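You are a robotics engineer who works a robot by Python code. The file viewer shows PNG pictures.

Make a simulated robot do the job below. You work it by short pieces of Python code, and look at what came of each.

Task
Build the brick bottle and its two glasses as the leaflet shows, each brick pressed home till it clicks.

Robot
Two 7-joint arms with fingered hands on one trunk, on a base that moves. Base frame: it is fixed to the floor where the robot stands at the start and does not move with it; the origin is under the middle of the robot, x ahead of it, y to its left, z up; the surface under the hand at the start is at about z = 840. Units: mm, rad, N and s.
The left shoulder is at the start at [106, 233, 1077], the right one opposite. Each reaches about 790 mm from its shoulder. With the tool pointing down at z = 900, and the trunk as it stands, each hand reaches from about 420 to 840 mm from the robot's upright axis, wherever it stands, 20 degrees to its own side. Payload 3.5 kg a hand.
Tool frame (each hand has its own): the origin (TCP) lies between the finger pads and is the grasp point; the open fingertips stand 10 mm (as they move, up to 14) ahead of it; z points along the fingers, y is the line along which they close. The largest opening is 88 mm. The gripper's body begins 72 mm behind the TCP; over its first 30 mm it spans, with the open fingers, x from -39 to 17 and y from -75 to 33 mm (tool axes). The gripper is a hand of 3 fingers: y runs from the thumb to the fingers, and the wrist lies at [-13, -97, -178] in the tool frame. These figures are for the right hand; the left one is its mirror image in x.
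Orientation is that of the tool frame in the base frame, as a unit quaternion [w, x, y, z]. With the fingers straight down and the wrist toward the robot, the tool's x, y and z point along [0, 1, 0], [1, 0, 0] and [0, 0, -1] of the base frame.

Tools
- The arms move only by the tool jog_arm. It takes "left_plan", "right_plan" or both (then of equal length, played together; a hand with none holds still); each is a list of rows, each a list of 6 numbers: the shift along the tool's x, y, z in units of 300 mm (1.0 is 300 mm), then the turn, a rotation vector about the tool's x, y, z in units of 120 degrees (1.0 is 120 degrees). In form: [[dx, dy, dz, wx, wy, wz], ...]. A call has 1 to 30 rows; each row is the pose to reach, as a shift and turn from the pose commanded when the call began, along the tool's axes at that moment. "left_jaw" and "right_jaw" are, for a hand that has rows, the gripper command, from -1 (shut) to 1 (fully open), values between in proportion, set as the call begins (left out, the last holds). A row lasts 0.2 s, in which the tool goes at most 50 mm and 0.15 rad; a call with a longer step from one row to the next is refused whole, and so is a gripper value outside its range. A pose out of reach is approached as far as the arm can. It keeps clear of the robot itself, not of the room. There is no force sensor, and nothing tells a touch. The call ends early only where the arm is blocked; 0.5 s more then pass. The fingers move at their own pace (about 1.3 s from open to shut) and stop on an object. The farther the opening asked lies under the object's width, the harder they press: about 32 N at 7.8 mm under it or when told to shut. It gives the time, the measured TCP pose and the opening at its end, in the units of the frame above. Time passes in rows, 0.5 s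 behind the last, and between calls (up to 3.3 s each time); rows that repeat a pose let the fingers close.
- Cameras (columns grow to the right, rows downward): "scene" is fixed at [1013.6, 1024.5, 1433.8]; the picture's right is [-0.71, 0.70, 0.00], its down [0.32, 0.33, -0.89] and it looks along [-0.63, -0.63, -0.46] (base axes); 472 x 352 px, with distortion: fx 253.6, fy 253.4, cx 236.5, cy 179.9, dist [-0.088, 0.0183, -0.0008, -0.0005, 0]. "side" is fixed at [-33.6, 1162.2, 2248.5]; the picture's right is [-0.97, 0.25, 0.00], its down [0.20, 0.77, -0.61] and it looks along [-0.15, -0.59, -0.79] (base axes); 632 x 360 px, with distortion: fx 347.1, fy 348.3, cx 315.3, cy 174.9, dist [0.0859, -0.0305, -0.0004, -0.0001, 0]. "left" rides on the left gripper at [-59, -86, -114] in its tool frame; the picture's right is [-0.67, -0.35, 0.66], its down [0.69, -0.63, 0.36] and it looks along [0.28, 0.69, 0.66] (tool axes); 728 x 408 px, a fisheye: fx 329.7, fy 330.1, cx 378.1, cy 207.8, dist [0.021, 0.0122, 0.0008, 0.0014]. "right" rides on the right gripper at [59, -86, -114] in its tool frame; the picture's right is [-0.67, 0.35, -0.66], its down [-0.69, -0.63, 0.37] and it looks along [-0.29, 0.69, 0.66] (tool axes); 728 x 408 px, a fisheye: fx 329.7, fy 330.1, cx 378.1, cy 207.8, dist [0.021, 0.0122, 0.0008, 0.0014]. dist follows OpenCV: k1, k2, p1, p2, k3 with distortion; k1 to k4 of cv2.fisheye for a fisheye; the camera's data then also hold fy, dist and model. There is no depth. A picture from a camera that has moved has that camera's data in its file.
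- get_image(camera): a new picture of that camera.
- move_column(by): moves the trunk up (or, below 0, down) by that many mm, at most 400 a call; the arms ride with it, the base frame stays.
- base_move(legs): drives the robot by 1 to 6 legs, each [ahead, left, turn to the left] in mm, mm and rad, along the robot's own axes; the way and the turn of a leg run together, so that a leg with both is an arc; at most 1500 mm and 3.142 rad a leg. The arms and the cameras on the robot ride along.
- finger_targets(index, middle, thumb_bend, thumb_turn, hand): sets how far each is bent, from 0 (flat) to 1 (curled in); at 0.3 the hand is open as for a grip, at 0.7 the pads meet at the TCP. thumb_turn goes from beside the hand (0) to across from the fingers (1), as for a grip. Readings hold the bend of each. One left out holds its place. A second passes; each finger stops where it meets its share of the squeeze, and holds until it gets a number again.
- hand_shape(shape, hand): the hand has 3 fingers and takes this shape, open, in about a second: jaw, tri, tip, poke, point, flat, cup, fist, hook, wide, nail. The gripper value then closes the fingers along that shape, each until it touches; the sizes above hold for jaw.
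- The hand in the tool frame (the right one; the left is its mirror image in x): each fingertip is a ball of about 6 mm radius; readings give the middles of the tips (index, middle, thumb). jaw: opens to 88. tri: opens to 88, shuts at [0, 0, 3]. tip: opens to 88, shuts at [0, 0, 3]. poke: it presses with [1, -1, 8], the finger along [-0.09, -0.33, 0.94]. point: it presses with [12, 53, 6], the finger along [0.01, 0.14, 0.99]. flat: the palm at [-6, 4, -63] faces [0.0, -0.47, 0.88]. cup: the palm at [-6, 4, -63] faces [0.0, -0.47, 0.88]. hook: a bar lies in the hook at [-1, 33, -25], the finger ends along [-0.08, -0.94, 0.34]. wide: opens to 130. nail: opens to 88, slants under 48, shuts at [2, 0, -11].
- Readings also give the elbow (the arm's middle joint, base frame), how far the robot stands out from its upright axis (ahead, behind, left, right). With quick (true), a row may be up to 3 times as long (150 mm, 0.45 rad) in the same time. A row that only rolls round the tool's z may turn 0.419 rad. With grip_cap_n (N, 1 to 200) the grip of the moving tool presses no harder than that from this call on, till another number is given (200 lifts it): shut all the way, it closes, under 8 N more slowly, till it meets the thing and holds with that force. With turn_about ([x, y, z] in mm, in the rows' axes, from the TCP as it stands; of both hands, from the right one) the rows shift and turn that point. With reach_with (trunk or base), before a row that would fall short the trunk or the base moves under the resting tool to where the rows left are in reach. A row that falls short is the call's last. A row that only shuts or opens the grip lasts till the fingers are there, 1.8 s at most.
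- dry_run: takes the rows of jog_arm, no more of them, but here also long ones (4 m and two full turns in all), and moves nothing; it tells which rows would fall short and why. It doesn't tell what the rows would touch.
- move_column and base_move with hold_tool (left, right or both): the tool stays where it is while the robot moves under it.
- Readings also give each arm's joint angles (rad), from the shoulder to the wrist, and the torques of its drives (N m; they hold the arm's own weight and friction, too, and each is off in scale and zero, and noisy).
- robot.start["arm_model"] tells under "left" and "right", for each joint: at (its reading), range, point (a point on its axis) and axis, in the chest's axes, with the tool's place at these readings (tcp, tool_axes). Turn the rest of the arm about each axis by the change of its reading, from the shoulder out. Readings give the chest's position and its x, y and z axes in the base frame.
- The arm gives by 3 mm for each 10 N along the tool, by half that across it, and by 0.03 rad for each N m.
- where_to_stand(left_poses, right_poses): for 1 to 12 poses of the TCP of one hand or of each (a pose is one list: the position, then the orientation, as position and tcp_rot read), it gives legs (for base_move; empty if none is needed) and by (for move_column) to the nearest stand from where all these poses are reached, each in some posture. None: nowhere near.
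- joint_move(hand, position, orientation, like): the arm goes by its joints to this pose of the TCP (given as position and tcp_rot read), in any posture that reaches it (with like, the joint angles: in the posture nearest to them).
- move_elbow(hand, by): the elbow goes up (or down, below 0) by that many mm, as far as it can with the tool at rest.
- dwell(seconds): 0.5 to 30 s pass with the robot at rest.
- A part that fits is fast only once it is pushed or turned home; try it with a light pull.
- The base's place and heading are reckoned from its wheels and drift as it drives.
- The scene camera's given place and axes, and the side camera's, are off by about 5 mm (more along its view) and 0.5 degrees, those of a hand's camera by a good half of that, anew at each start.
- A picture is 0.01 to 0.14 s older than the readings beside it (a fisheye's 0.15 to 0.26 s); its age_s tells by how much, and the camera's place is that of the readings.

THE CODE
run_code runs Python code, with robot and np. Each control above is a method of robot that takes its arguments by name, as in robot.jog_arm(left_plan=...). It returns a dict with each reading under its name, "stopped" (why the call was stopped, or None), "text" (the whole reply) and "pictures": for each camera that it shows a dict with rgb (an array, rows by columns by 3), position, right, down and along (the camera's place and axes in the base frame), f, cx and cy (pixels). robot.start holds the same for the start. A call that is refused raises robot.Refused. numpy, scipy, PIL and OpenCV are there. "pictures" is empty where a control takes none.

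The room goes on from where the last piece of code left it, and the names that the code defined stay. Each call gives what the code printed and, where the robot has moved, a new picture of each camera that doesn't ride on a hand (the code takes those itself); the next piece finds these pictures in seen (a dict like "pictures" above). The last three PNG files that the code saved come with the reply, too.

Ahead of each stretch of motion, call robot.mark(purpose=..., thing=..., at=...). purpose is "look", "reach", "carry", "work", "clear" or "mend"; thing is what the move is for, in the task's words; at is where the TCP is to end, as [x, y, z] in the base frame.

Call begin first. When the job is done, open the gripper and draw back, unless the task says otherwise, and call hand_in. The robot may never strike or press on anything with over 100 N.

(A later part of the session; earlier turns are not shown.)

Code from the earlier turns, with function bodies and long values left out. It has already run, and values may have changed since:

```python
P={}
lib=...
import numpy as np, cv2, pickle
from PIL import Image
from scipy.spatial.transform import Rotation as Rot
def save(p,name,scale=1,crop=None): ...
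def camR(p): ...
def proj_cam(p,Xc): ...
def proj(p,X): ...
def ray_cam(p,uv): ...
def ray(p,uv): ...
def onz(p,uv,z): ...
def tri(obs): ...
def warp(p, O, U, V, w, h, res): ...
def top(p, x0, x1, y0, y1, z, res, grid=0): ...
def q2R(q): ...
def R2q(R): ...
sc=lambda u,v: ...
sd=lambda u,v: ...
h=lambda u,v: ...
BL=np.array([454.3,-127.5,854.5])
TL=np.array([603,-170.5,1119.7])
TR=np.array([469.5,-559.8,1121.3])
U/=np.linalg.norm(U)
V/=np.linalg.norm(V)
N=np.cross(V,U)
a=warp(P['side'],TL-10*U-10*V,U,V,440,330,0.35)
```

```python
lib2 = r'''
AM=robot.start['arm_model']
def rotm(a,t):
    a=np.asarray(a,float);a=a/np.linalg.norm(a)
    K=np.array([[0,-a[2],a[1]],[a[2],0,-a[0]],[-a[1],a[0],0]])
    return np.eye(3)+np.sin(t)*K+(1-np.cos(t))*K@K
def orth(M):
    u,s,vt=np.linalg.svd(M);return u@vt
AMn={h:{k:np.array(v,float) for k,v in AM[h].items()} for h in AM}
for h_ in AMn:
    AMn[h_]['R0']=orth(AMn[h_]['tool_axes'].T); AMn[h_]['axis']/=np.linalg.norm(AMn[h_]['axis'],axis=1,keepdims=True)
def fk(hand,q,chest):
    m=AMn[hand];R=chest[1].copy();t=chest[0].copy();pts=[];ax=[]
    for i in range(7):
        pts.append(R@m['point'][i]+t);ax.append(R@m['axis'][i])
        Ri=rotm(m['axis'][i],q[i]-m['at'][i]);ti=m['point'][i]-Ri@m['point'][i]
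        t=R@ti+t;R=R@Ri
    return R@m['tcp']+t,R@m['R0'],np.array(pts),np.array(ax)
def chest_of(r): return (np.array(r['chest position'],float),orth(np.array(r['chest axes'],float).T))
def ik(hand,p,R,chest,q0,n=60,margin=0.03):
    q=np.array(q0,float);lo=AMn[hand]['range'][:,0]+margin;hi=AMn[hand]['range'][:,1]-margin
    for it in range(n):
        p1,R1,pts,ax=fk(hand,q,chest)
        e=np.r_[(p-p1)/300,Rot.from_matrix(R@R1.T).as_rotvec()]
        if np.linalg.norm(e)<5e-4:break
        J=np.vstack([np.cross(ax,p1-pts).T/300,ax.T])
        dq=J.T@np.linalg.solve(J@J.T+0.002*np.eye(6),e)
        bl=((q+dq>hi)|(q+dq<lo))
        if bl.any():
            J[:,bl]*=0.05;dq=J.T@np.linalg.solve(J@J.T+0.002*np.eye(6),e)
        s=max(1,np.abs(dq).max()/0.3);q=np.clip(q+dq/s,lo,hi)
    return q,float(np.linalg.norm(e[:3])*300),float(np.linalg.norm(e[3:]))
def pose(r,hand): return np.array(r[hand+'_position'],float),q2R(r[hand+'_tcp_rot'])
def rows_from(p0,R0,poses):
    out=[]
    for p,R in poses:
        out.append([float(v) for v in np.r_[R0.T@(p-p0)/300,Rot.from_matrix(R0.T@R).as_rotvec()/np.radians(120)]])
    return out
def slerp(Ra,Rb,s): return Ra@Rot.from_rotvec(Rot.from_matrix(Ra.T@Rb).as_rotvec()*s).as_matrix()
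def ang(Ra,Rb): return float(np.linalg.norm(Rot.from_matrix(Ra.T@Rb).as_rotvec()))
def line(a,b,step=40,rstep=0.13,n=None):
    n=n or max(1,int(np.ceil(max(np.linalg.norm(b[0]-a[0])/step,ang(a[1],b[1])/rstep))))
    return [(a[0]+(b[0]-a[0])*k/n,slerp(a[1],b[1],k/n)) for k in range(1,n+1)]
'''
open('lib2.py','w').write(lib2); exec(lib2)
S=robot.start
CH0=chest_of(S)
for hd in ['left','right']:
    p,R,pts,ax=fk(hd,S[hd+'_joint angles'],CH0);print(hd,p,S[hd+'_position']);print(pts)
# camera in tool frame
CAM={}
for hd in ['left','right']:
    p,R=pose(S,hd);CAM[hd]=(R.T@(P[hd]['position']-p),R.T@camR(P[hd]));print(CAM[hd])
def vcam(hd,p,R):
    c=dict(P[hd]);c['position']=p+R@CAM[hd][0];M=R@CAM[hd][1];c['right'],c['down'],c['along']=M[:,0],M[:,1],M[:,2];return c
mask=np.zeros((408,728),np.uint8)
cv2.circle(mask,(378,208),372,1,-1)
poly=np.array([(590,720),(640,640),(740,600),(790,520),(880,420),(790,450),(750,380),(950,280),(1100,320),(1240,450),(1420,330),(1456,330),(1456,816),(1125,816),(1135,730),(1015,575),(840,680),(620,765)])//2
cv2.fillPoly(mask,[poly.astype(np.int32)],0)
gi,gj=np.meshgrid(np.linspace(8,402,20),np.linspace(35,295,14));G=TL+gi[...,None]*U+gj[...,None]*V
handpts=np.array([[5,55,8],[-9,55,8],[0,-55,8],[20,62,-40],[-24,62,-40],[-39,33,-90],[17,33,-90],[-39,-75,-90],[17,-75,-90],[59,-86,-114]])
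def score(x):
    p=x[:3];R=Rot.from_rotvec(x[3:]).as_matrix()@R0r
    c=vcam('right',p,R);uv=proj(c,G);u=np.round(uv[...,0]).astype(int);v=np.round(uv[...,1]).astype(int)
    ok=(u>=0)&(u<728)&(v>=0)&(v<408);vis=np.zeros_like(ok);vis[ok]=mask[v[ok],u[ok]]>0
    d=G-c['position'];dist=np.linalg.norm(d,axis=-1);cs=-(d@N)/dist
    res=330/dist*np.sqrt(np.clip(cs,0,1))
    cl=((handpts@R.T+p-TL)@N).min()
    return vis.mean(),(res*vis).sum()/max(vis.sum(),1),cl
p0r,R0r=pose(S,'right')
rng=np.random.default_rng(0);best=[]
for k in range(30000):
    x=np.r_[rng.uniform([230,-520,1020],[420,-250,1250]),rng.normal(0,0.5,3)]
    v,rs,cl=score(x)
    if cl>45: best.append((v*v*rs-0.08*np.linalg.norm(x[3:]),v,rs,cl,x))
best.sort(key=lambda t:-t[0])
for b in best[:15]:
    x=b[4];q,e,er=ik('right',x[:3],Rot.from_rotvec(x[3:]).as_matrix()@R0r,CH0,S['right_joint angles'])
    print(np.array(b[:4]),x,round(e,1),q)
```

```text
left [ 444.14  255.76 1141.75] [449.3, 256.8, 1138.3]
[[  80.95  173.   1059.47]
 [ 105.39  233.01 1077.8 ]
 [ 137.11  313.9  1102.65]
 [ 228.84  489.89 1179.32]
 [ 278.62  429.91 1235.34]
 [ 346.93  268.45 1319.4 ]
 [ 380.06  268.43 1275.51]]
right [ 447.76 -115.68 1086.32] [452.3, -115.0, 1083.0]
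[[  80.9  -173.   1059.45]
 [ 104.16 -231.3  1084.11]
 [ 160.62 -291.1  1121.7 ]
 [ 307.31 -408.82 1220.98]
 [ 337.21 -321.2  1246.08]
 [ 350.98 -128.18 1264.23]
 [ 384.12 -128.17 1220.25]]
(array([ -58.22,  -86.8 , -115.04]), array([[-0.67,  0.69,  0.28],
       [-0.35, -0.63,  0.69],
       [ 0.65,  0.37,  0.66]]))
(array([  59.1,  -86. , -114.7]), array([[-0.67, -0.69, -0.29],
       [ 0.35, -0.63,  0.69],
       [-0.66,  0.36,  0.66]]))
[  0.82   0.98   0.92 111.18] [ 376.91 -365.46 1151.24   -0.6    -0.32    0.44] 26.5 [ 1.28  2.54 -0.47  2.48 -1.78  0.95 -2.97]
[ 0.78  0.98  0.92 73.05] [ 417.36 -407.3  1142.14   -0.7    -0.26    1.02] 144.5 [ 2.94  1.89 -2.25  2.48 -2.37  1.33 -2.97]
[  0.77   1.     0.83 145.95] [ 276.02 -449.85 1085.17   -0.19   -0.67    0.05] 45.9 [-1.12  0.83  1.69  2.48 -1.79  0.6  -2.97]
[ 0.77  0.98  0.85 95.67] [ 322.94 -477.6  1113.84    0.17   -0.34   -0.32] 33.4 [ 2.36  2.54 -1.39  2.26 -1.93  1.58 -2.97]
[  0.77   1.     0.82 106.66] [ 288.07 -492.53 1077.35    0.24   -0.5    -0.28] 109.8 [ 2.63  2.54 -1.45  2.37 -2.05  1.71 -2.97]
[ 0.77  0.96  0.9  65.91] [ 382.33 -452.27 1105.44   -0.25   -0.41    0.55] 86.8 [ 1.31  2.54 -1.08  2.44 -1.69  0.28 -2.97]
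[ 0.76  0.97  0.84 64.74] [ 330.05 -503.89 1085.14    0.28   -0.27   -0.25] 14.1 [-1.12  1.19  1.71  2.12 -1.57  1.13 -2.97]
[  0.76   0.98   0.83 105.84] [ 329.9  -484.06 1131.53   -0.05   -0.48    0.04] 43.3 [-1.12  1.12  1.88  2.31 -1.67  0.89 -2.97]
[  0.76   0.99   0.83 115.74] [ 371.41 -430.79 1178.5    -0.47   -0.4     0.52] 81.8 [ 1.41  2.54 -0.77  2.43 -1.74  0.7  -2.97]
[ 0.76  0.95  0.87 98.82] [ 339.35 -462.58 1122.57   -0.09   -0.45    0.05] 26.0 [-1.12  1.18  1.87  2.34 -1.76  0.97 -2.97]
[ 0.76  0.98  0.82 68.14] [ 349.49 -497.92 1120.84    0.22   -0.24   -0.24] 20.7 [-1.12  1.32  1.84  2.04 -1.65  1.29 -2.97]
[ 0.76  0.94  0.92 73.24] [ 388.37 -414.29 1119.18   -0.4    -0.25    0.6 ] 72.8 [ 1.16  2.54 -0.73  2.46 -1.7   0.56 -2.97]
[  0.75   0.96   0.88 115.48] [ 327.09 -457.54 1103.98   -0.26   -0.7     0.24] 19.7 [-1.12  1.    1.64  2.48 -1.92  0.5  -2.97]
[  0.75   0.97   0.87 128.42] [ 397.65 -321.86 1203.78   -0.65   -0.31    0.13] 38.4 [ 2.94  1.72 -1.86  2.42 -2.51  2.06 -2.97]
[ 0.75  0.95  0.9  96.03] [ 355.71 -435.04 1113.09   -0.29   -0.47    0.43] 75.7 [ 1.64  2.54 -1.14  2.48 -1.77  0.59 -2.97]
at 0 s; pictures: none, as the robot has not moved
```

```python
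best=[]
for k in range(40000):
    x=np.r_[rng.uniform([280,-520,1000],[450,-200,1250]),rng.normal(0,0.45,3)]
    v,rs,cl=score(x)
    if cl>50 and v>0.7: best.append((v*v*rs-0.08*np.linalg.norm(x[3:]),v,rs,cl,x))
best.sort(key=lambda t:-t[0]);n=0
good=[]
for b in best[:600]:
    x=b[4];Rt=Rot.from_rotvec(x[3:]).as_matrix()@R0r
    q=S['right_joint angles']
    for pp,RR in line((p0r,R0r),(x[:3],Rt),80,0.25):
        q,e,er=ik('right',pp,RR,CH0,q,n=25)
    if e<1.5 and er<0.01:
        print(np.array(b[:4]),x,round(e,1),q,fk('right',q,CH0)[2][[3,6]].ravel());n+=1;good.append(x)
        if n>12:break
save(P['side'],'a.png',5,(170,110,340,300));save(P['scene'],'b.png',5,(170,130,310,300))
```

```text
[ 0.78  0.94  0.98 67.11] [ 432.94 -243.97 1111.35   -1.09   -0.12    0.15] 0.0 [ 2.83  1.12 -2.07  2.41 -2.63  2.22 -2.95] [ 237.46 -361.31 1326.26  348.28 -144.42 1182.54]
[ 0.76  0.99  0.84 90.53] [ 288.51 -499.   1057.46    0.4    -0.44   -0.45] 0.0 [-0.64  0.89  1.56  2.3  -1.89  1.42 -2.93] [ -94.98 -477.98  980.98  167.82 -513.78 1143.25]
[  0.76   0.99   0.8  139.17] [ 330.28 -416.62 1178.11   -0.05   -0.27   -0.3 ] 0.0 [ 2.    2.4  -0.87  2.28 -1.93  1.78 -2.96] [  -8.3  -502.78 1154.78  233.89 -398.18 1289.98]
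[  0.74   0.98   0.89 135.46] [ 361.31 -230.48 1070.68   -0.1    -0.46   -1.32] 0.1 [ 2.76  1.05 -1.92  2.44 -2.38  2.7  -1.31] [ 256.34 -341.18 1324.68  302.95 -131.95 1165.77]
[  0.74   0.96   0.84 139.04] [ 337.8  -390.39 1170.77   -0.25   -0.3    -0.15] 0.0 [ 1.82  2.4  -0.71  2.38 -1.9   1.66 -2.97] [ -11.6  -493.79 1177.16  239.07 -359.69 1277.78]
[ 0.74  0.94  0.89 70.73] [ 337.42 -465.87 1092.53    0.24   -0.14   -0.42] 0.1 [ 2.32  2.54 -1.45  2.22 -1.94  1.68 -2.94] [ -22.66 -505.81 1089.29  250.06 -477.07 1212.45]
[ 0.74  0.91  0.96 63.11] [ 441.03 -264.45 1130.17   -0.69   -0.09   -0.07] 0.0 [ 2.77  1.35 -1.91  2.27 -2.51  2.21 -2.87] [ 221.07 -419.48 1292.93  369.07 -186.01 1234.16]
[  0.74   0.97   0.82 112.89] [ 350.52 -439.63 1173.84   -0.03   -0.24   -0.31] 0.1 [ 1.9   2.39 -0.91  2.18 -1.89  1.67 -2.97] [  -6.59 -500.31 1165.1   256.98 -424.07 1288.48]
[  0.73   0.93   0.91 115.87] [ 320.09 -440.69 1115.1     0.03   -0.48   -0.31] 0.0 [-0.58  1.2   1.7   2.45 -2.18  1.66 -2.88] [ -31.87 -522.3  1034.59  201.07 -428.06 1203.52]
[ 0.73  0.9   0.99 57.97] [ 438.79 -226.07 1092.67   -0.96   -0.12    0.04] 0.0 [ 2.66  1.09 -1.9   2.36 -2.72  2.38 -2.88] [ 270.65 -357.32 1305.4   358.8  -129.7  1173.09]
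[ 0.73  0.91  0.94 84.12] [ 314.11 -456.37 1049.74    0.11   -0.52   -0.2 ] 0.3 [-0.74  0.92  1.51  2.48 -1.95  1.15 -2.97] [-103.97 -478.82 1004.22  190.44 -461.66 1132.36]
[ 0.73  0.9   0.99 66.15] [ 423.81 -262.1  1107.75   -0.97   -0.03    0.21] 0.0 [ 2.94  1.24 -2.16  2.4  -2.42  2.02 -2.94] [ 208.21 -391.38 1323.11  347.83 -171.21 1197.8 ]
[  0.73   0.99   0.83 130.84] [ 383.27 -213.64 1135.33   -0.81   -0.17   -0.34] 0.1 [ 2.88  1.02 -1.92  2.33 -2.59  2.64 -2.71] [ 231.55 -329.71 1344.88  316.14 -108.56 1216.57]
at 0 s; pictures: a.png, b.png
```

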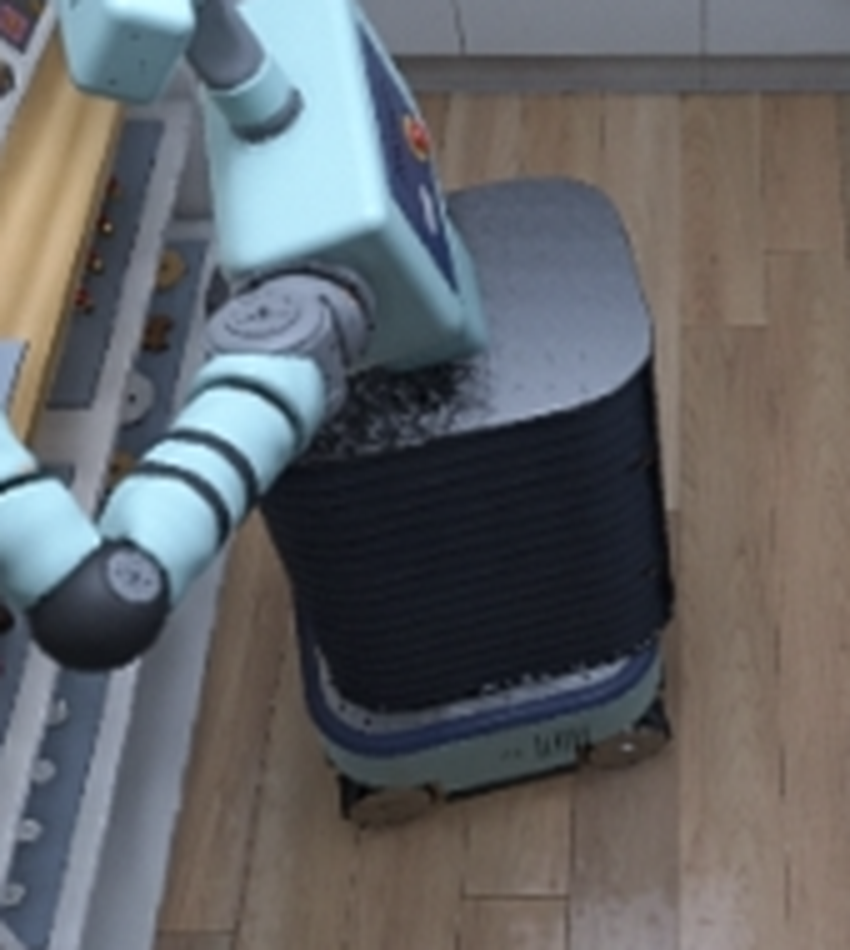

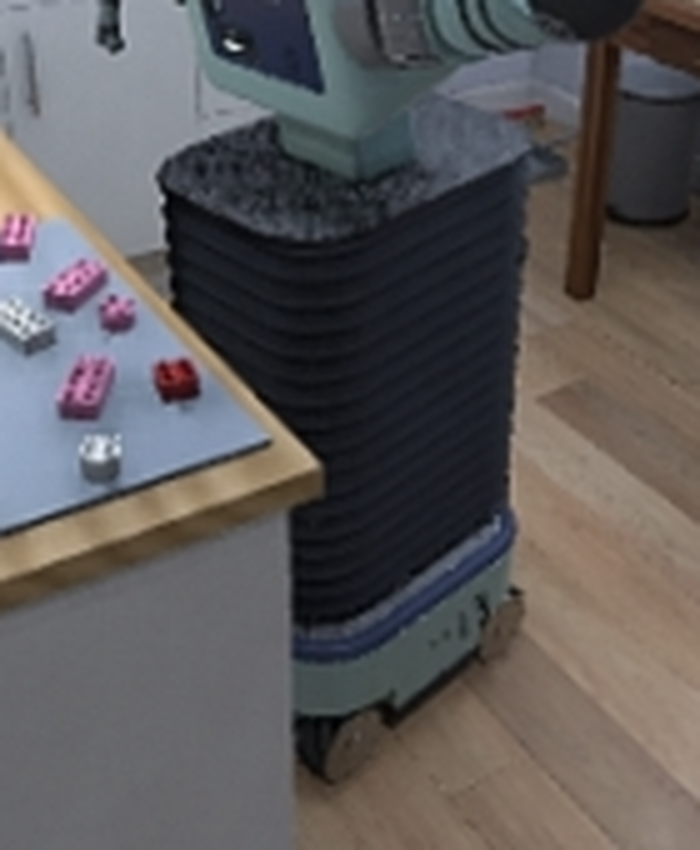

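```python
A=(np.array([395,-270,1105.]),Rot.from_rotvec([-0.25,-0.22,-0.3]).as_matrix()@R0r)
B=(np.array([335,-430,1125.]),Rot.from_rotvec([0.1,-0.25,-0.42]).as_matrix()@R0r)
path=line((p0r,R0r),A)+line(A,B)
q=S['right_joint angles']
for p,R in path:
    q,e,er=ik('right',p,R,CH0,q)
    x=np.r_[p,Rot.from_matrix(R@R0r.T).as_rotvec()]
    print(p,np.array(score(x)),round(e,1),q)
r=robot.dry_run(right_plan=rows_from(p0r,R0r,path));print(r['text'])
```

```text
[ 440.84 -146.   1087.4 ] [ 0.42  0.89 72.39] 0.0 [ 2.19  1.3  -1.22  2.26 -2.29  2.01 -2.33]
[ 429.38 -177.   1091.8 ] [ 0.56  0.89 76.46] 0.0 [ 2.24  1.39 -1.26  2.33 -2.33  2.08 -2.35]
[ 417.92 -208.   1096.2 ] [ 0.66  0.9  80.94] 0.0 [ 2.29  1.47 -1.29  2.4  -2.38  2.15 -2.39]
[ 406.46 -239.   1100.6 ] [ 0.74  0.93 85.41] 0.0 [ 2.35  1.56 -1.33  2.46 -2.45  2.23 -2.44]
[ 395. -270. 1105.] [ 0.79  0.96 89.56] 4.1 [ 1.91  1.57 -0.8   2.48 -2.83  2.68 -2.83]
[ 383. -302. 1109.] [ 0.8   0.97 92.41] 2.9 [ 1.42  1.64 -0.23  2.48 -2.83  2.7  -2.96]
[ 371. -334. 1113.] [ 0.81  0.96 95.22] 0.0 [ 0.81  1.67  0.42  2.46 -2.72  2.59 -2.96]
[ 359. -366. 1117.] [ 0.85  0.94 98.01] 0.0 [ 0.25  1.63  0.99  2.4  -2.61  2.44 -2.95]
[ 347. -398. 1121.] [  0.89   0.91 100.77] 0.0 [-0.06  1.55  1.31  2.35 -2.51  2.33 -2.97]
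[ 335. -430. 1125.] [  0.95   0.88 103.37] 0.1 [-0.31  1.46  1.53  2.28 -2.38  2.18 -2.97]
every row is in reach
right fingertips at the last pose, as now bent (base frame): [[380.0, -446.0, 1137.0], [376.0, -459.0, 1134.0], [290.0, -410.0, 1115.0]]
at 0 s; pictures: scene, side
```

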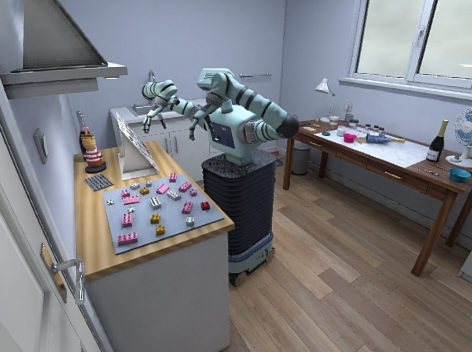

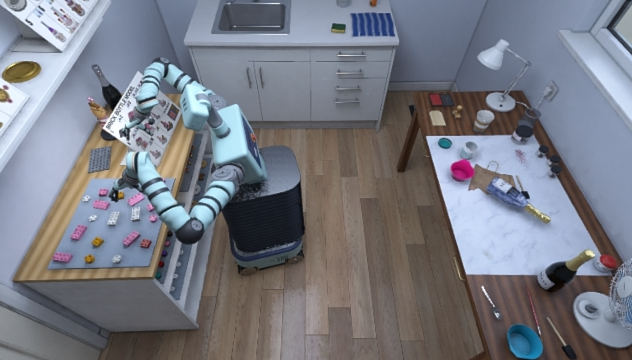

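```python
LOG=[]
ST={'r':S}
def snap(cam,tag=''):
    r=robot.get_image(camera=cam);p=r['pictures'][cam];p['tag']=tag
    p['read']={k:v for k,v in ST['r'].items() if k not in('pictures','text')}
    LOG.append((cam,p));return p
def brief(r,hd):
    print(hd,'t',r['clock'],'stop',r['stopped'],'pos',r[hd+'_position'],'q',r[hd+'_tcp_rot'],'open',r[hd+'_opening'],'J',r[hd+'_joint angles'],'elbow',r[hd+'_elbow'],'chest',r['chest position'])
A=(np.array([415,-265,1100.]),Rot.from_rotvec([-0.25,-0.2,-0.3]).as_matrix()@R0r)
robot.mark(purpose='look',thing='leaflet',at=list(A[0]))
r=robot.jog_arm(right_plan=rows_from(p0r,R0r,line((p0r,R0r),A,32)));ST['r']=r;brief(r,'right');print(r['text'])
robot.dwell(seconds=0.5)
pa=snap('right','leafA')
save(pa,'r.png',2)
save(warp(pa,TL-10*U-10*V,U,V,440,330,0.28),'a.png')
```

```text
right t 2.3 stop None pos [413.1, -266.4, 1102.6] q [0.158, 0.796, 0.585, -0.018] open 87.8 J [2.388, 1.613, -1.401, 2.468, -2.538, 2.288, -2.512] elbow [208.3, -478.5, 1222.7] chest [45.5, 0.2, 1067.8]
clock: 2.3
left_position: [449.2, 256.5, 1138.1]
left_tcp_rot: [0.0, 0.706, 0.708, -0.001]
left_opening: 87.6
left_shape: jaw
left_bend: [0.3, 0.3, 0.3, 0.97]
left_fingertips: [[-5.2, 48.7, 3.2], [8.7, 49.7, 3.2], [0.4, -50.1, 0.6]]
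left_joint angles: [1.82, 1.583, -0.728, 2.096, 2.375, -2.105, 1.714]
left_joint torques: [7.41, 1.72, 4.61, -2.3, -0.24, -0.03, 0.03]
left_elbow: [227.9, 490.1, 1173.7]
right_position: [413.1, -266.4, 1102.6]
right_tcp_rot: [0.158, 0.796, 0.585, -0.018]
right_opening: 87.8
right_shape: jaw
right_bend: [0.3, 0.3, 0.3, 0.97]
right_fingertips: [[5.2, 49.4, 2.0], [-8.6, 50.1, 3.1], [0.3, -50.2, 1.0]]
right_joint angles: [2.388, 1.613, -1.401, 2.468, -2.538, 2.288, -2.512]
right_joint torques: [6.07, -2.3, 3.33, -3.25, -0.45, -0.03, 0.15]
right_elbow: [208.3, -478.5, 1222.7]
right joints allow a turn about the tool's z of: [5.411, -0.524]
trunk travel left (down, up): [-150.0, 305.0]
robot x, y, heading: [0.6, -0.3, -0.004]
stands out: [513.0, 234.0, 557.0, 543.0]
chest position: [45.5, 0.2, 1067.8]
chest axes: [[0.9696, -0.0001, -0.2448], [0.0, 1.0, -0.0002], [0.2448, 0.0002, 0.9696]]
at 3 s; pictures: scene, side, r.png, a.png
```

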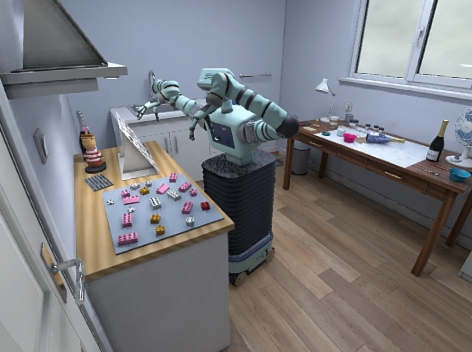

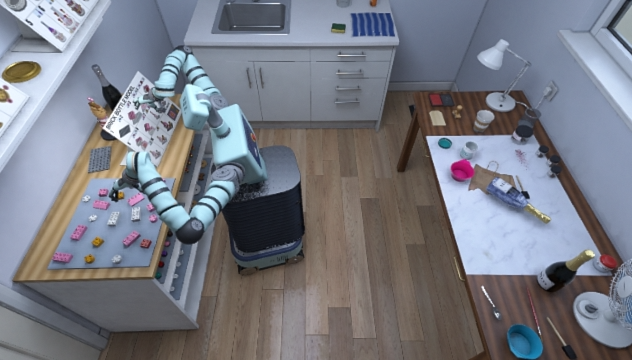

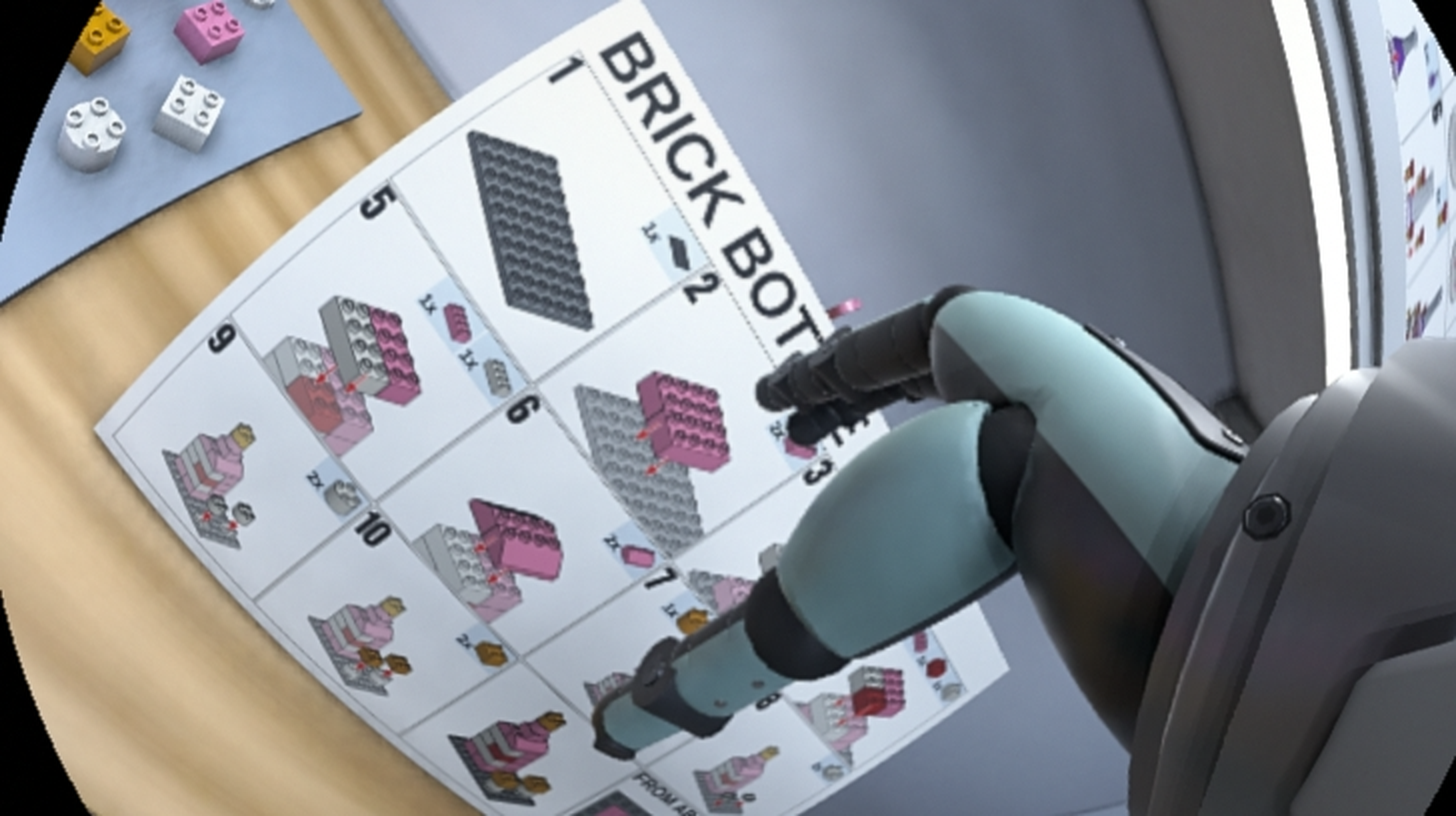

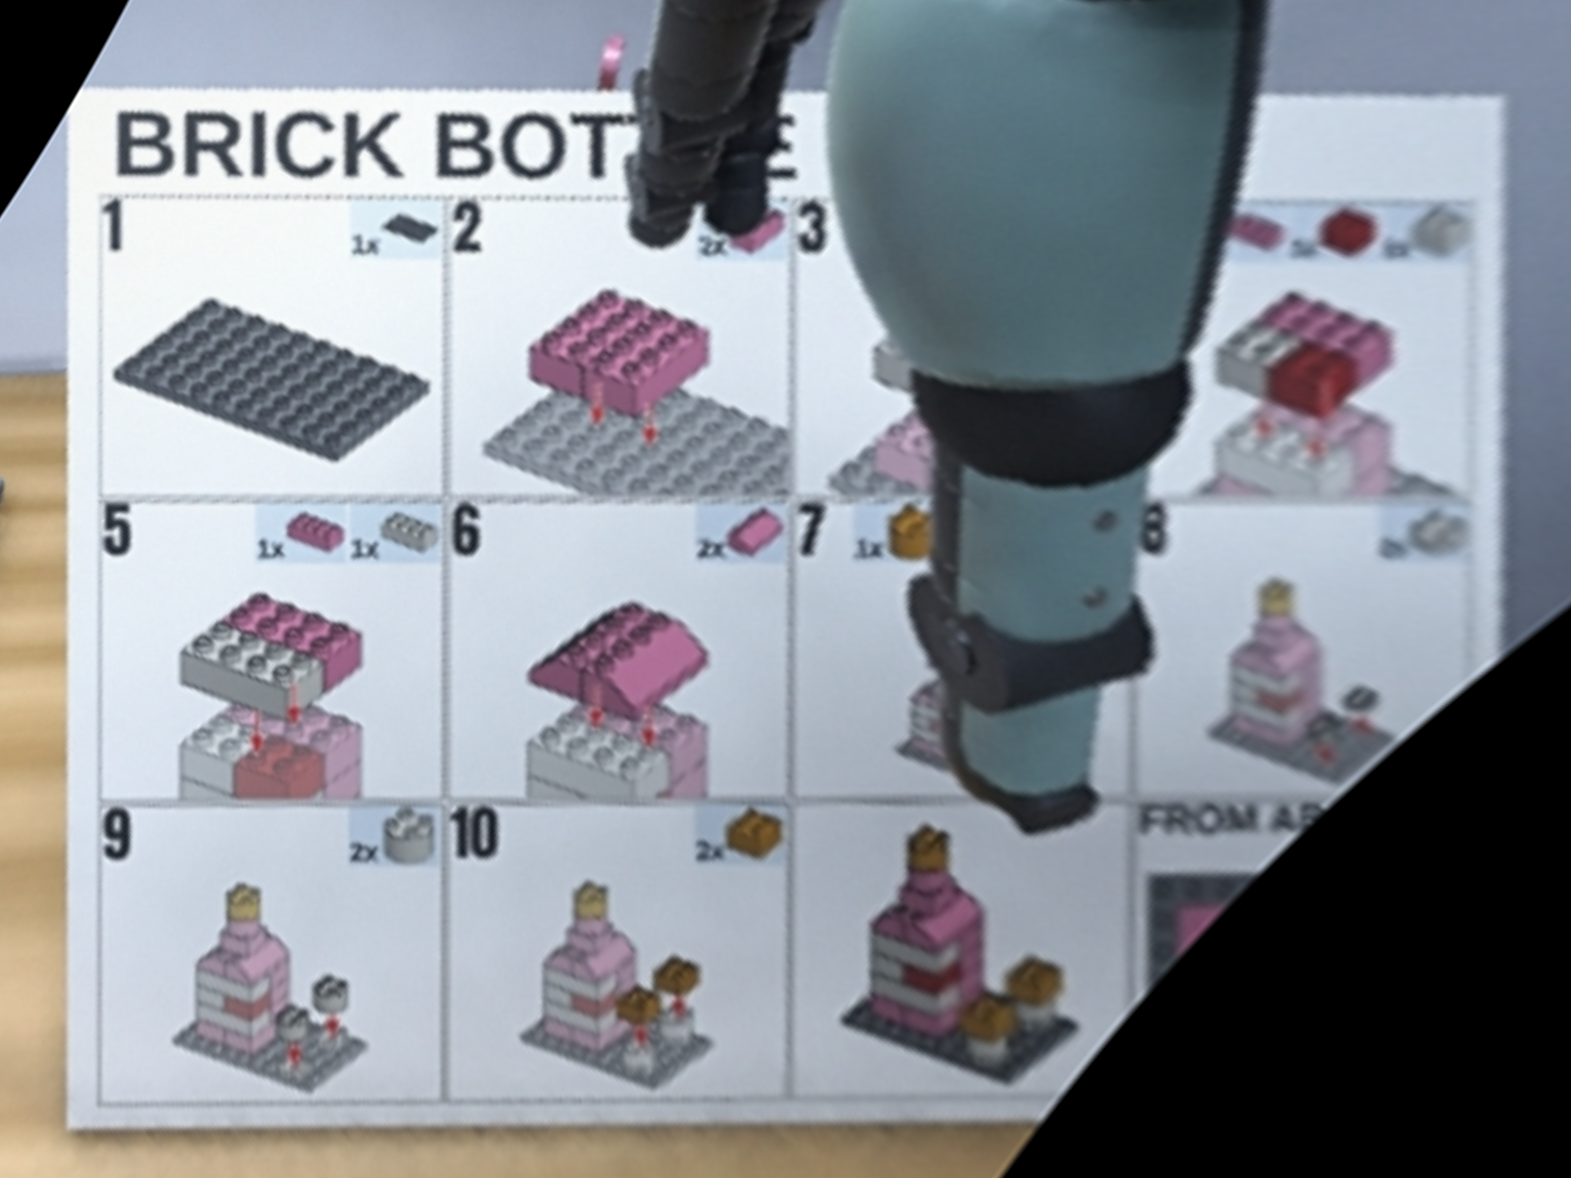

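```python
pA,RA=pose(ST['r'],'right')
Gall=G.copy()
gi,gj=np.meshgrid(np.linspace(210,402,12),np.linspace(45,300,14));G=TL+gi[...,None]*U+gj[...,None]*V
for pos,rv in [([345,-450,1075],[0.2,-0.25,-0.45]),([335,-470,1085],[0.15,-0.25,-0.45]),([340,-490,1080],[0.25,-0.2,-0.45]),([350,-480,1090],[0.1,-0.25,-0.3]),([330,-500,1060],[0.3,-0.3,-0.45])]:
    B=(np.array(pos,float),Rot.from_rotvec(rv).as_matrix()@R0r)
    print(pos,rv,score(np.r_[pos,rv]))
    r=robot.dry_run(right_plan=rows_from(pA,RA,line((pA,RA),B,32)));print(r['text'][:400])
```

```text
[345, -450, 1075] [0.2, -0.25, -0.45] (np.float64(0.8869047619047619), np.float64(1.098846614275008), np.float64(63.523182515534685))
right hand would fall short: row 7 (row 7: joint 2 at its end (1 is at the shoulder); short by 13.0 mm and 0.035 rad; another posture of the arm reaches the last pose; with reach_with the robot looks for a place from which the rows are in reach)
right fingertips at the last pose, as now bent (base frame): [[392.0, -466.0, 1083.0], [387.0, -479.0, 1079.0], [303.0, -426.0, 1064.0]]
[335, -470, 1085] [0.15, -0.25, -0.45] (np.float64(0.9821428571428571), np.float64(1.0659753970651182), np.float64(71.70413128080007))
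right hand would fall short: row 7 (row 7: joint 2 at its end (1 is at the shoulder); short by 17.0 mm and 0.035 rad; another posture of the arm reaches the last pose; with reach_with the robot looks for a place from which the rows are in reach)
right fingertips at the last pose, as now bent (base frame): [[382.0, -486.0, 1093.0], [377.0, -499.0, 1090.0], [293.0, -447.0, 1073.0]]
[340, -490, 1080] [0.25, -0.2, -0.45] (np.float64(0.9940476190476191), np.float64(1.0667254425012036), np.float64(57.03754677986012))
right hand would fall short: row 8 (row 8: joint 2 at its end (1 is at the shoulder); short by 19.0 mm and 0.035 rad; another posture of the arm reaches the last pose; with reach_with the robot looks for a place from which the rows are in reach)
right fingertips at the last pose, as now bent (base frame): [[387.0, -506.0, 1085.0], [383.0, -519.0, 1081.0], [298.0, -466.0, 1072.0]]
[350, -480, 1090] [0.1, -0.25, -0.3] (np.float64(0.9761904761904762), np.float64(1.0751081878272457), np.float64(58.746856541036834))
right hand would fall short: row 7 (row 7: joint 2, 7 at its end (1 is at the shoulder); short by 6.0 mm and 0.017 rad; another posture of the arm reaches the last pose; with reach_with the robot looks for a place from which the rows are in reach)
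right fingertips at the last pose, as now bent (base frame): [[399.0, -489.0, 1099.0], [396.0, -503.0, 1097.0], [305.0, -464.0, 1077.0]]
[330, -500, 1060] [0.3, -0.3, -0.45] (np.float64(1.0), np.float64(1.1007798177246448), np.float64(54.50159111946017))
right hand would fall short: row 6, 7, 8 (row 6: joint 2 at its end (1 is at the shoulder); short by 10.0 mm and 0.017 rad; another posture of the arm reaches the last pose; with reach_with the robot looks for a place from which the rows are in reach)
right fingertips at the last pose, as now bent (base frame): [[376.0, -517.0, 1070.0], [372.0, -529.0, 1064.0], [289.0, -476.0, 1048.0]]
at 3 s; pictures: scene, side
```

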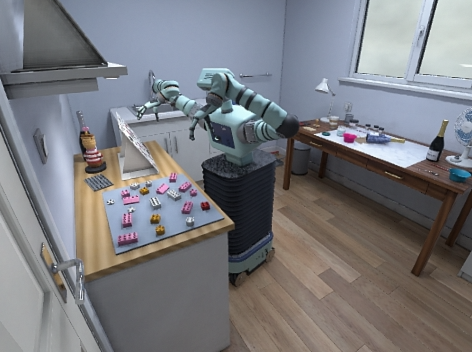

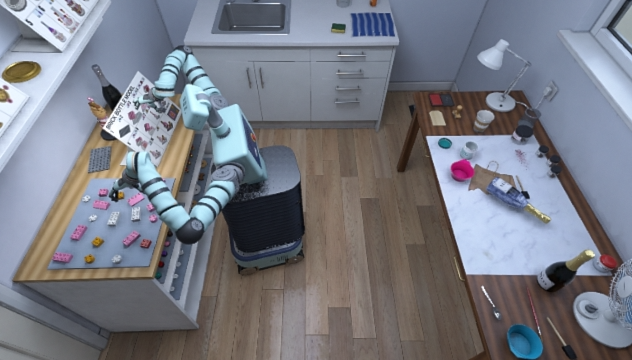

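```python
def Rdown(yaw,tilt=0.0):
    # yaw: direction of tool y (thumb->fingers) in the base frame
    y=np.array([np.cos(yaw),np.sin(yaw),0]);z=np.array([0,0,-1.]);x=np.cross(y,z)
    return np.array([x,y,z]).T@rotm([0,1,0],tilt)
d2r=np.pi/180
def PQ(p,R): return [float(v) for v in p]+R2q(R)
for nm,poses in [('plateY',[PQ([733,-205,868],Rdown(-90*d2r)),PQ([733,-205,930],Rdown(-90*d2r))]),
                 ('plateY+pick',[PQ([733,-205,868],Rdown(-90*d2r)),PQ([445,-10,865],Rdown(-38*d2r))]),
                 ('plateX',[PQ([733,-205,868],Rdown(0))]),
                 ('mat',[PQ([830,285,865],Rdown(-20*d2r)),PQ([460,110,865],Rdown(-70*d2r)),PQ([460,110,1000],Rdown(20*d2r))])]:
    r=robot.where_to_stand(left_poses=poses);print(nm,r['text'])
pL,RL=pose(ST['r'],'left')
for yaw in [-135,-110,-90,-45,0,45,70,90]:
  for pos in [[460,110,870],[600,250,870],[830,285,865],[760,-10,865]]:
    tgt=(np.array(pos,float),Rdown(yaw*d2r))
    r=robot.dry_run(left_plan=rows_from(pL,RL,line((pL,RL),tgt,n=14)));print(yaw,pos,r['text'].split('\n')[0][:260])
```

```text
plateY legs: [[75.0, -225.0, 0.0], [0.0, 0.0, -0.262]]
by: -100.0
plateY+pick legs: [[0.0, -150.0, 0.0], [0.0, 0.0, -1.047]]
by: -100.0
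plateX legs: [[75.0, -75.0, 0.0], [0.0, 0.0, -0.262]]
by: -100.0
mat legs: [[150.0, 225.0, 0.0], [0.0, 0.0, -0.262]]
by: 0.0
-135 [460, 110, 870] every row is in reach
-135 [600, 250, 870] every row is in reach
-135 [830, 285, 865] left hand would fall short: row 9, 10, 11, 12, 13, 14 (row 9: the arm is stretched; short by 19.0 mm and 0.087 rad; no clear posture reaches the last pose from here; it does with the base 300.0 mm ahead and 0.0 to the left; with reach_with the robot looks for 
-135 [760, -10, 865] left hand would fall short: row 11, 12, 13, 14 (row 11: the arm is stretched; short by 38.0 mm and 0.175 rad; no clear posture reaches the last pose from here; it does with the base 200.0 mm ahead and 0.0 to the left and the trunk moved by -150.0; with reach_w
-110 [460, 110, 870] every row is in reach
-110 [600, 250, 870] every row is in reach
-110 [830, 285, 865] left hand would fall short: row 10, 11, 12, 13, 14 (row 10: the arm is stretched; short by 31.0 mm and 0.122 rad; no clear posture reaches the last pose from here; it does with the base 200.0 mm ahead and 0.0 to the left and the trunk moved by -150.0; with rea
-110 [760, -10, 865] left hand would fall short: row 11, 12, 13, 14 (row 11: the arm is stretched; short by 9.0 mm and 0.035 rad; no clear posture reaches the last pose from here; it does with the base 200.0 mm ahead and 0.0 to the left; with reach_with the robot looks for a place
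-90 [460, 110, 870] every row is in reach
-90 [600, 250, 870] every row is in reach
-90 [830, 285, 865] left hand would fall short: row 10, 11, 12, 13, 14 (row 10: the arm is stretched; short by 10.0 mm and 0.035 rad; no clear posture reaches the last pose from here; it does with the base 200.0 mm ahead and 0.0 to the left and the trunk moved by -150.0; with rea
-90 [760, -10, 865] left hand would fall short: row 12, 13, 14 (row 12: the arm is stretched; short by 18.0 mm and 0.052 rad; no clear posture reaches the last pose from here; it does with the base 100.0 mm ahead and 0.0 to the left and the trunk moved by -150.0; with reach_with 
-45 [460, 110, 870] every row is in reach
-45 [600, 250, 870] every row is in reach
-45 [830, 285, 865] left hand would fall short: row 12, 13, 14 (row 12: the arm is stretched; short by 23.0 mm and 0.035 rad; no clear posture reaches the last pose from here; it does with the base 100.0 mm ahead and 0.0 to the left and the trunk moved by -150.0; with reach_with 
-45 [760, -10, 865] left hand would fall short: row 14 (row 14: the arm is stretched; short by 31.0 mm and 0.052 rad; the last pose is in reach with the trunk moved by -50.0 mm; with reach_with the robot looks for a place from which the rows are in reach)
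0 [460, 110, 870] every row is in reach
0 [600, 250, 870] every row is in reach
0 [830, 285, 865] left hand would fall short: row 13, 14 (row 13: the arm is stretched; short by 14.0 mm and 0.0 rad; the last pose is in reach with the trunk moved by -100.0 mm; with reach_with the robot looks for a place from which the rows are in reach)
0 [760, -10, 865] left hand would fall short: row 14 (row 14: the arm is stretched; short by 16.0 mm and 0.0 rad; the last pose is in reach with the trunk moved by -50.0 mm; with reach_with the robot looks for a place from which the rows are in reach)
45 [460, 110, 870] every row is in reach
45 [600, 250, 870] every row is in reach
45 [830, 285, 865] left hand would fall short: row 13, 14 (row 13: the arm is stretched; short by 27.0 mm and 0.052 rad; the last pose is in reach with the trunk moved by -150.0 mm; with reach_with the robot looks for a place from which the rows are in reach)
45 [760, -10, 865] left hand would fall short: row 13, 14 (row 13: the arm is stretched; short by 28.0 mm and 0.052 rad; no clear posture reaches the last pose from here; it does with the base 100.0 mm ahead and 0.0 to the left and the trunk moved by -150.0; with reach_with the 
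70 [460, 110, 870] every row is in reach
70 [600, 250, 870] every row is in reach
70 [830, 285, 865] left hand would fall short: row 12, 13, 14 (row 12: the arm is stretched; short by 20.0 mm and 0.052 rad; no clear posture reaches the last pose from here; it does with the base 100.0 mm ahead and 0.0 to the left and the trunk moved by -150.0; with reach_with 
70 [760, -10, 865] left hand would fall short: row 12, 13, 14 (row 12: the arm is stretched; short by 28.0 mm and 0.07 rad; no clear posture reaches the last pose from here; it does with the base 71.0 mm ahead and -71.0 to the left and the trunk moved by -150.0; with reach_with 
90 [460, 110, 870] every row is in reach
90 [600, 250, 870] every row is in reach
90 [830, 285, 865] left hand would fall short: row 11, 12, 13, 14 (row 11: the arm is stretched; short by 9.0 mm and 0.035 rad; no clear posture reaches the last pose from here; it does with the base 200.0 mm ahead and 0.0 to the left; with reach_with the robot looks for a place
90 [760, -10, 865] left hand would fall short: row 11, 12, 13, 14 (row 11: the arm is stretched; short by 16.0 mm and 0.052 rad; no clear posture reaches the last pose from here; it does with the base 141.0 mm ahead and -141.0 to the left; with reach_with the robot looks for a p
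at 3 s; pictures: scene, side
```

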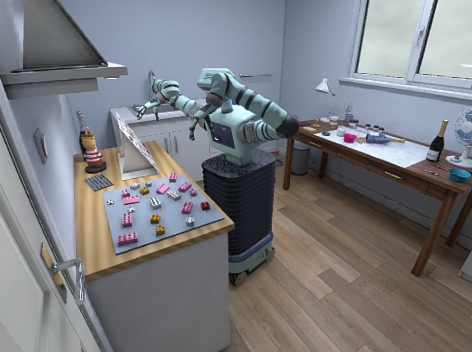

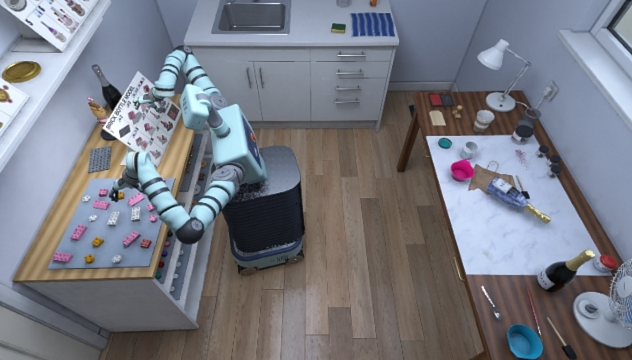

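```python
sb=lambda u,v:(170+u/5-0.4,110+v/5-0.4)
cb=lambda u,v:(170+u/5-0.4,130+v/5-0.4)
print('front wheel hub',tri([(P['side'],sb(393,808)),(P['scene'],cb(355,748))]))
print('rear wheel hub',tri([(P['side'],sb(628,746)),(P['scene'],cb(503,628))]))
print('base outline z=230',onz(P['side'],np.array([sb(300,680),sb(315,725),sb(350,752),sb(400,755),sb(630,690),sb(662,650)]),230))
print('trunk top z=800',onz(P['side'],np.array([sb(300,462),sb(560,408),sb(640,375),sb(652,330),sb(615,205),sb(570,178),sb(460,190)]),830))
print('counter corner near-left',tri([(P['scene'],sc(1047,860)),(P['side'],sd(806,1360)),(P['left'],h(843,781))]))
print('counter corner far-left',tri([(P['side'],sd(-5,1380)),(P['left'],h(726,276))]))
print('counter corner near-right',tri([(P['scene'],sc(565,362)),(P['side'],sd(1068,262))]))
print('edge L',onz(P['left'],np.array([h(843,781),h(1060,708),h(1300,585),h(1456,490)]),850))
print('wall L',onz(P['left'],np.array([h(726,276),h(900,130),h(1080,5)]),850))
print('wall R',onz(P['right'],np.array([h(560,0),h(700,190),h(810,340)]),850))
print('stand base',onz(P['right'],np.array([h(686,488),h(480,640)]),852))
print('stand',onz(P['scene'],np.array([sc(372,600),sc(345,440),sc(380,560)]),852))
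print('figure',tri([(P['scene'],sc(153,292)),(P['side'],sd(423,295))]))
print('leaf from A', tri([(pa,h(94,430)),(P['right'],h(473,646))]), tri([(pa,h(640,-5)),(P['scene'],sc(355,290))]),tri([(pa,h(1010,668)),(P['side'],sd(710,125))]))
print('mat corner',tri([(pa,h(361,114)),(P['right'],h(699,327)),(P['left'],h(1158,38))]))
save(P['scene'],'a.png',3);save(P['side'],'b.png',2.4)
```

```text
front wheel hub (array([165.01, 199.69,  80.39]), [0.9502655047960532, 0.9129990737414682])
rear wheel hub (array([-145.45,  199.54,   88.1 ]), [1.288732059126971, 1.1401564220891858])
base outline z=230 [[ 244.25   64.27  230.  ]
 [ 232.15  129.79  230.  ]
 [ 194.42  176.1   230.  ]
 [ 135.9   195.51  230.  ]
 [-155.04  182.33  230.  ]
 [-206.44  138.51  230.  ]]
trunk top z=800 [[ 139.37  159.95  830.  ]
 [-115.9   159.84  830.  ]
 [-201.75  140.    830.  ]
 [-226.1    87.26  830.  ]
 [-224.87  -89.67  830.  ]
 [-185.06 -140.57  830.  ]
 [ -65.04 -152.59  830.  ]]
counter corner near-left (array([468.7 , 455.8 , 841.41]), [0.9036294190355709, 0.3731867532168607, 1.6931406017181598])
counter corner far-left (array([982.62, 325.88, 843.96]), [1.5224722207926193, 2.394876828011836])
counter corner near-right (array([ 229.52, -616.52,  876.75]), [1.6970668377967093, 2.144523139428413])
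edge L [[467.65 448.15 850.  ]
 [427.28 292.44 850.  ]
 [392.42 141.99 850.  ]
 [365.44  41.63 850.  ]]
wall L [[ 982.01  322.48  850.  ]
 [ 931.87   77.72  850.  ]
 [ 867.05 -142.15  850.  ]]
wall R [[ 948.38  201.25  850.  ]
 [ 888.99  -45.28  850.  ]
 [ 854.99 -216.42  850.  ]]
stand base [[ 628.98 -185.31  852.  ]
 [ 459.69 -129.04  852.  ]]
stand [[ 634.74 -192.14  852.  ]
 [ 501.13 -590.52  852.  ]
 [ 597.1  -265.38  852.  ]]
figure (array([ 691.51, -421.93, 1090.74]), [0.7010664639349182, 0.832279505189082])
leaf from A (array([ 456.14, -128.78,  848.16]), [0.5743685573659977, 0.4873577701463487]) (array([ 597.6 , -180.29, 1111.58]), [6.469607551600219, 1.1001045896462025]) (array([ 479.78, -601.46, 1097.25]), [2.0360772105875866, 0.5764218062116819])
mat corner (array([ 750.92, -126.13,  854.88]), [0.9483078860092763, 1.1437250298464805, 1.284675368853669])
at 3 s; pictures: a.png, b.png
```

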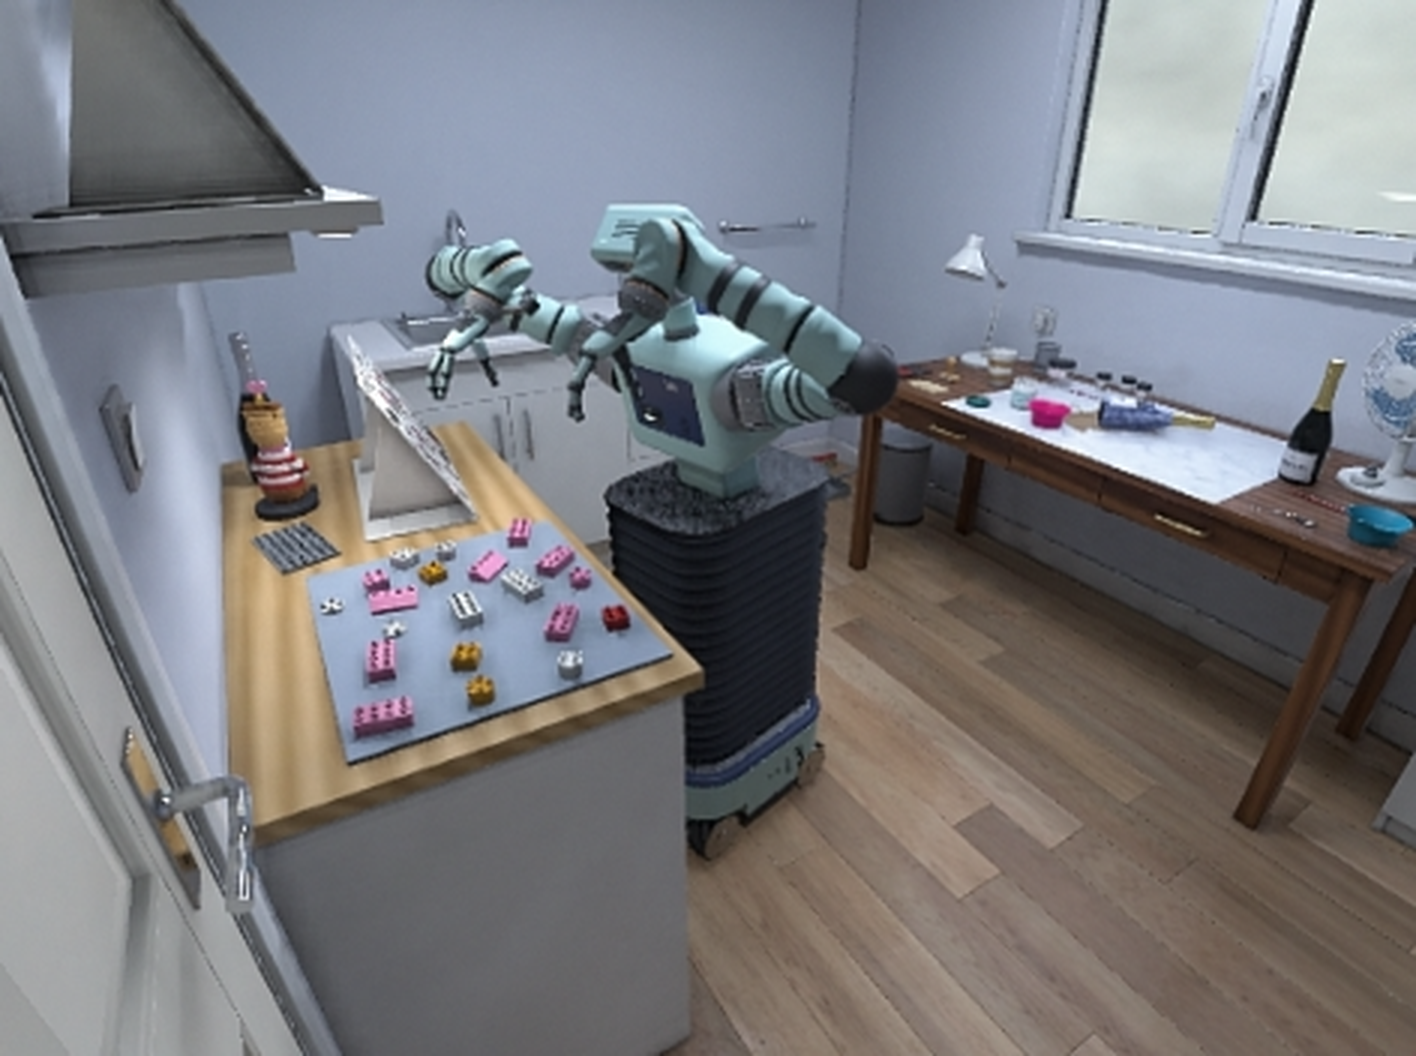

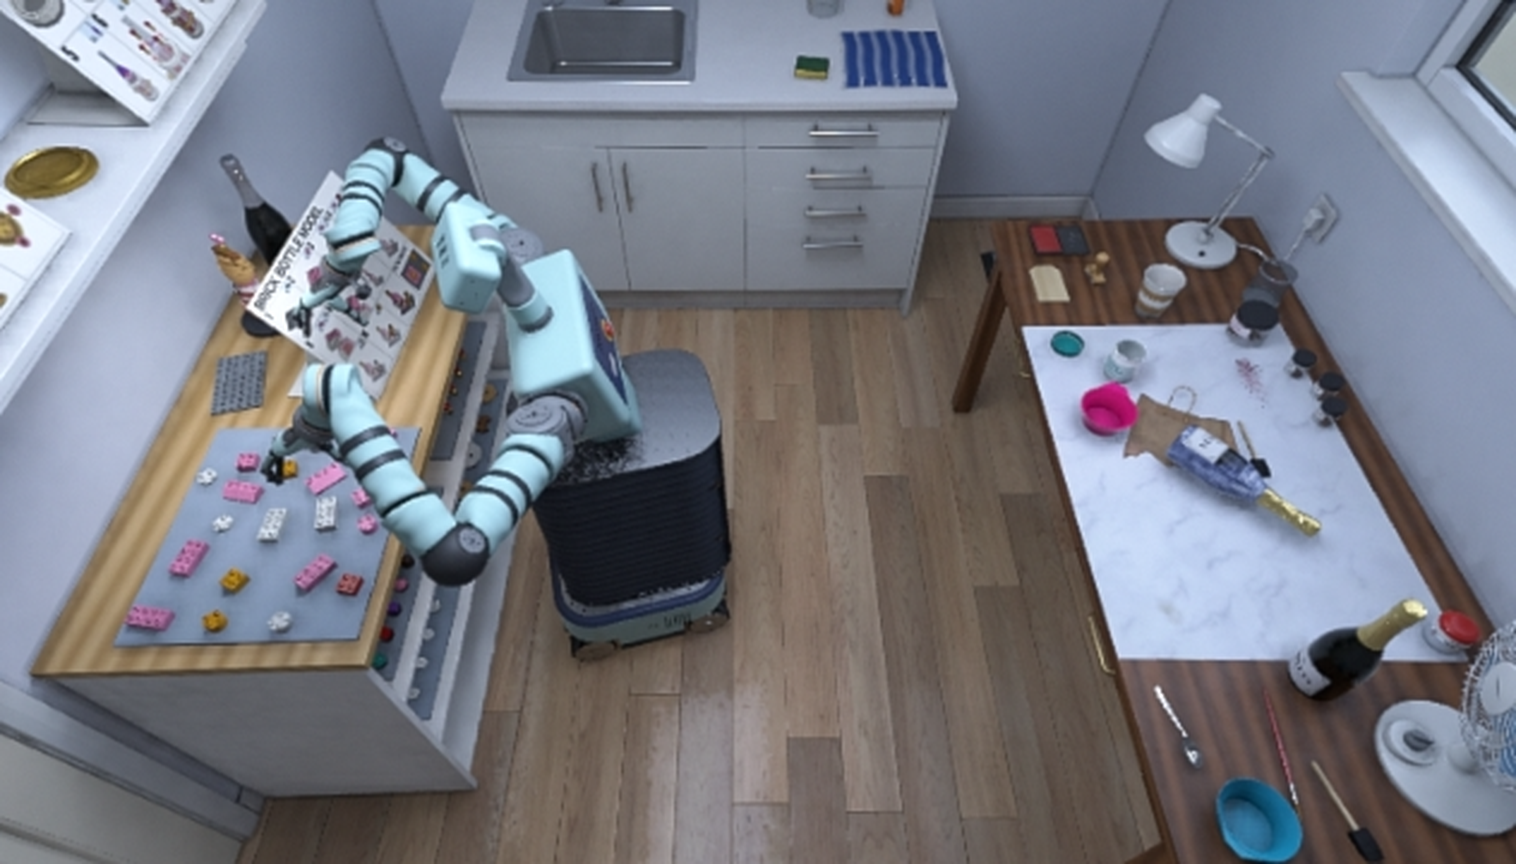

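```python
import time,os,sys
print(os.cpu_count(), sys.version)
for m in ['numba','torch','skimage','matplotlib','mujoco']:
    try: __import__(m);print(m,'ok')
    except Exception as e: print(m,'no')
save(P['right'],'a.png',6,(20,50,220,290));save(P['left'],'b.png',6,(490,120,728,300));save(pa,'c.png',8,(15,0,145,100))
```

```text
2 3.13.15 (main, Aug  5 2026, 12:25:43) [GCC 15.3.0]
numba no
torch no
skimage no
matplotlib no
mujoco ok
at 3 s; pictures: a.png, b.png, c.png
```

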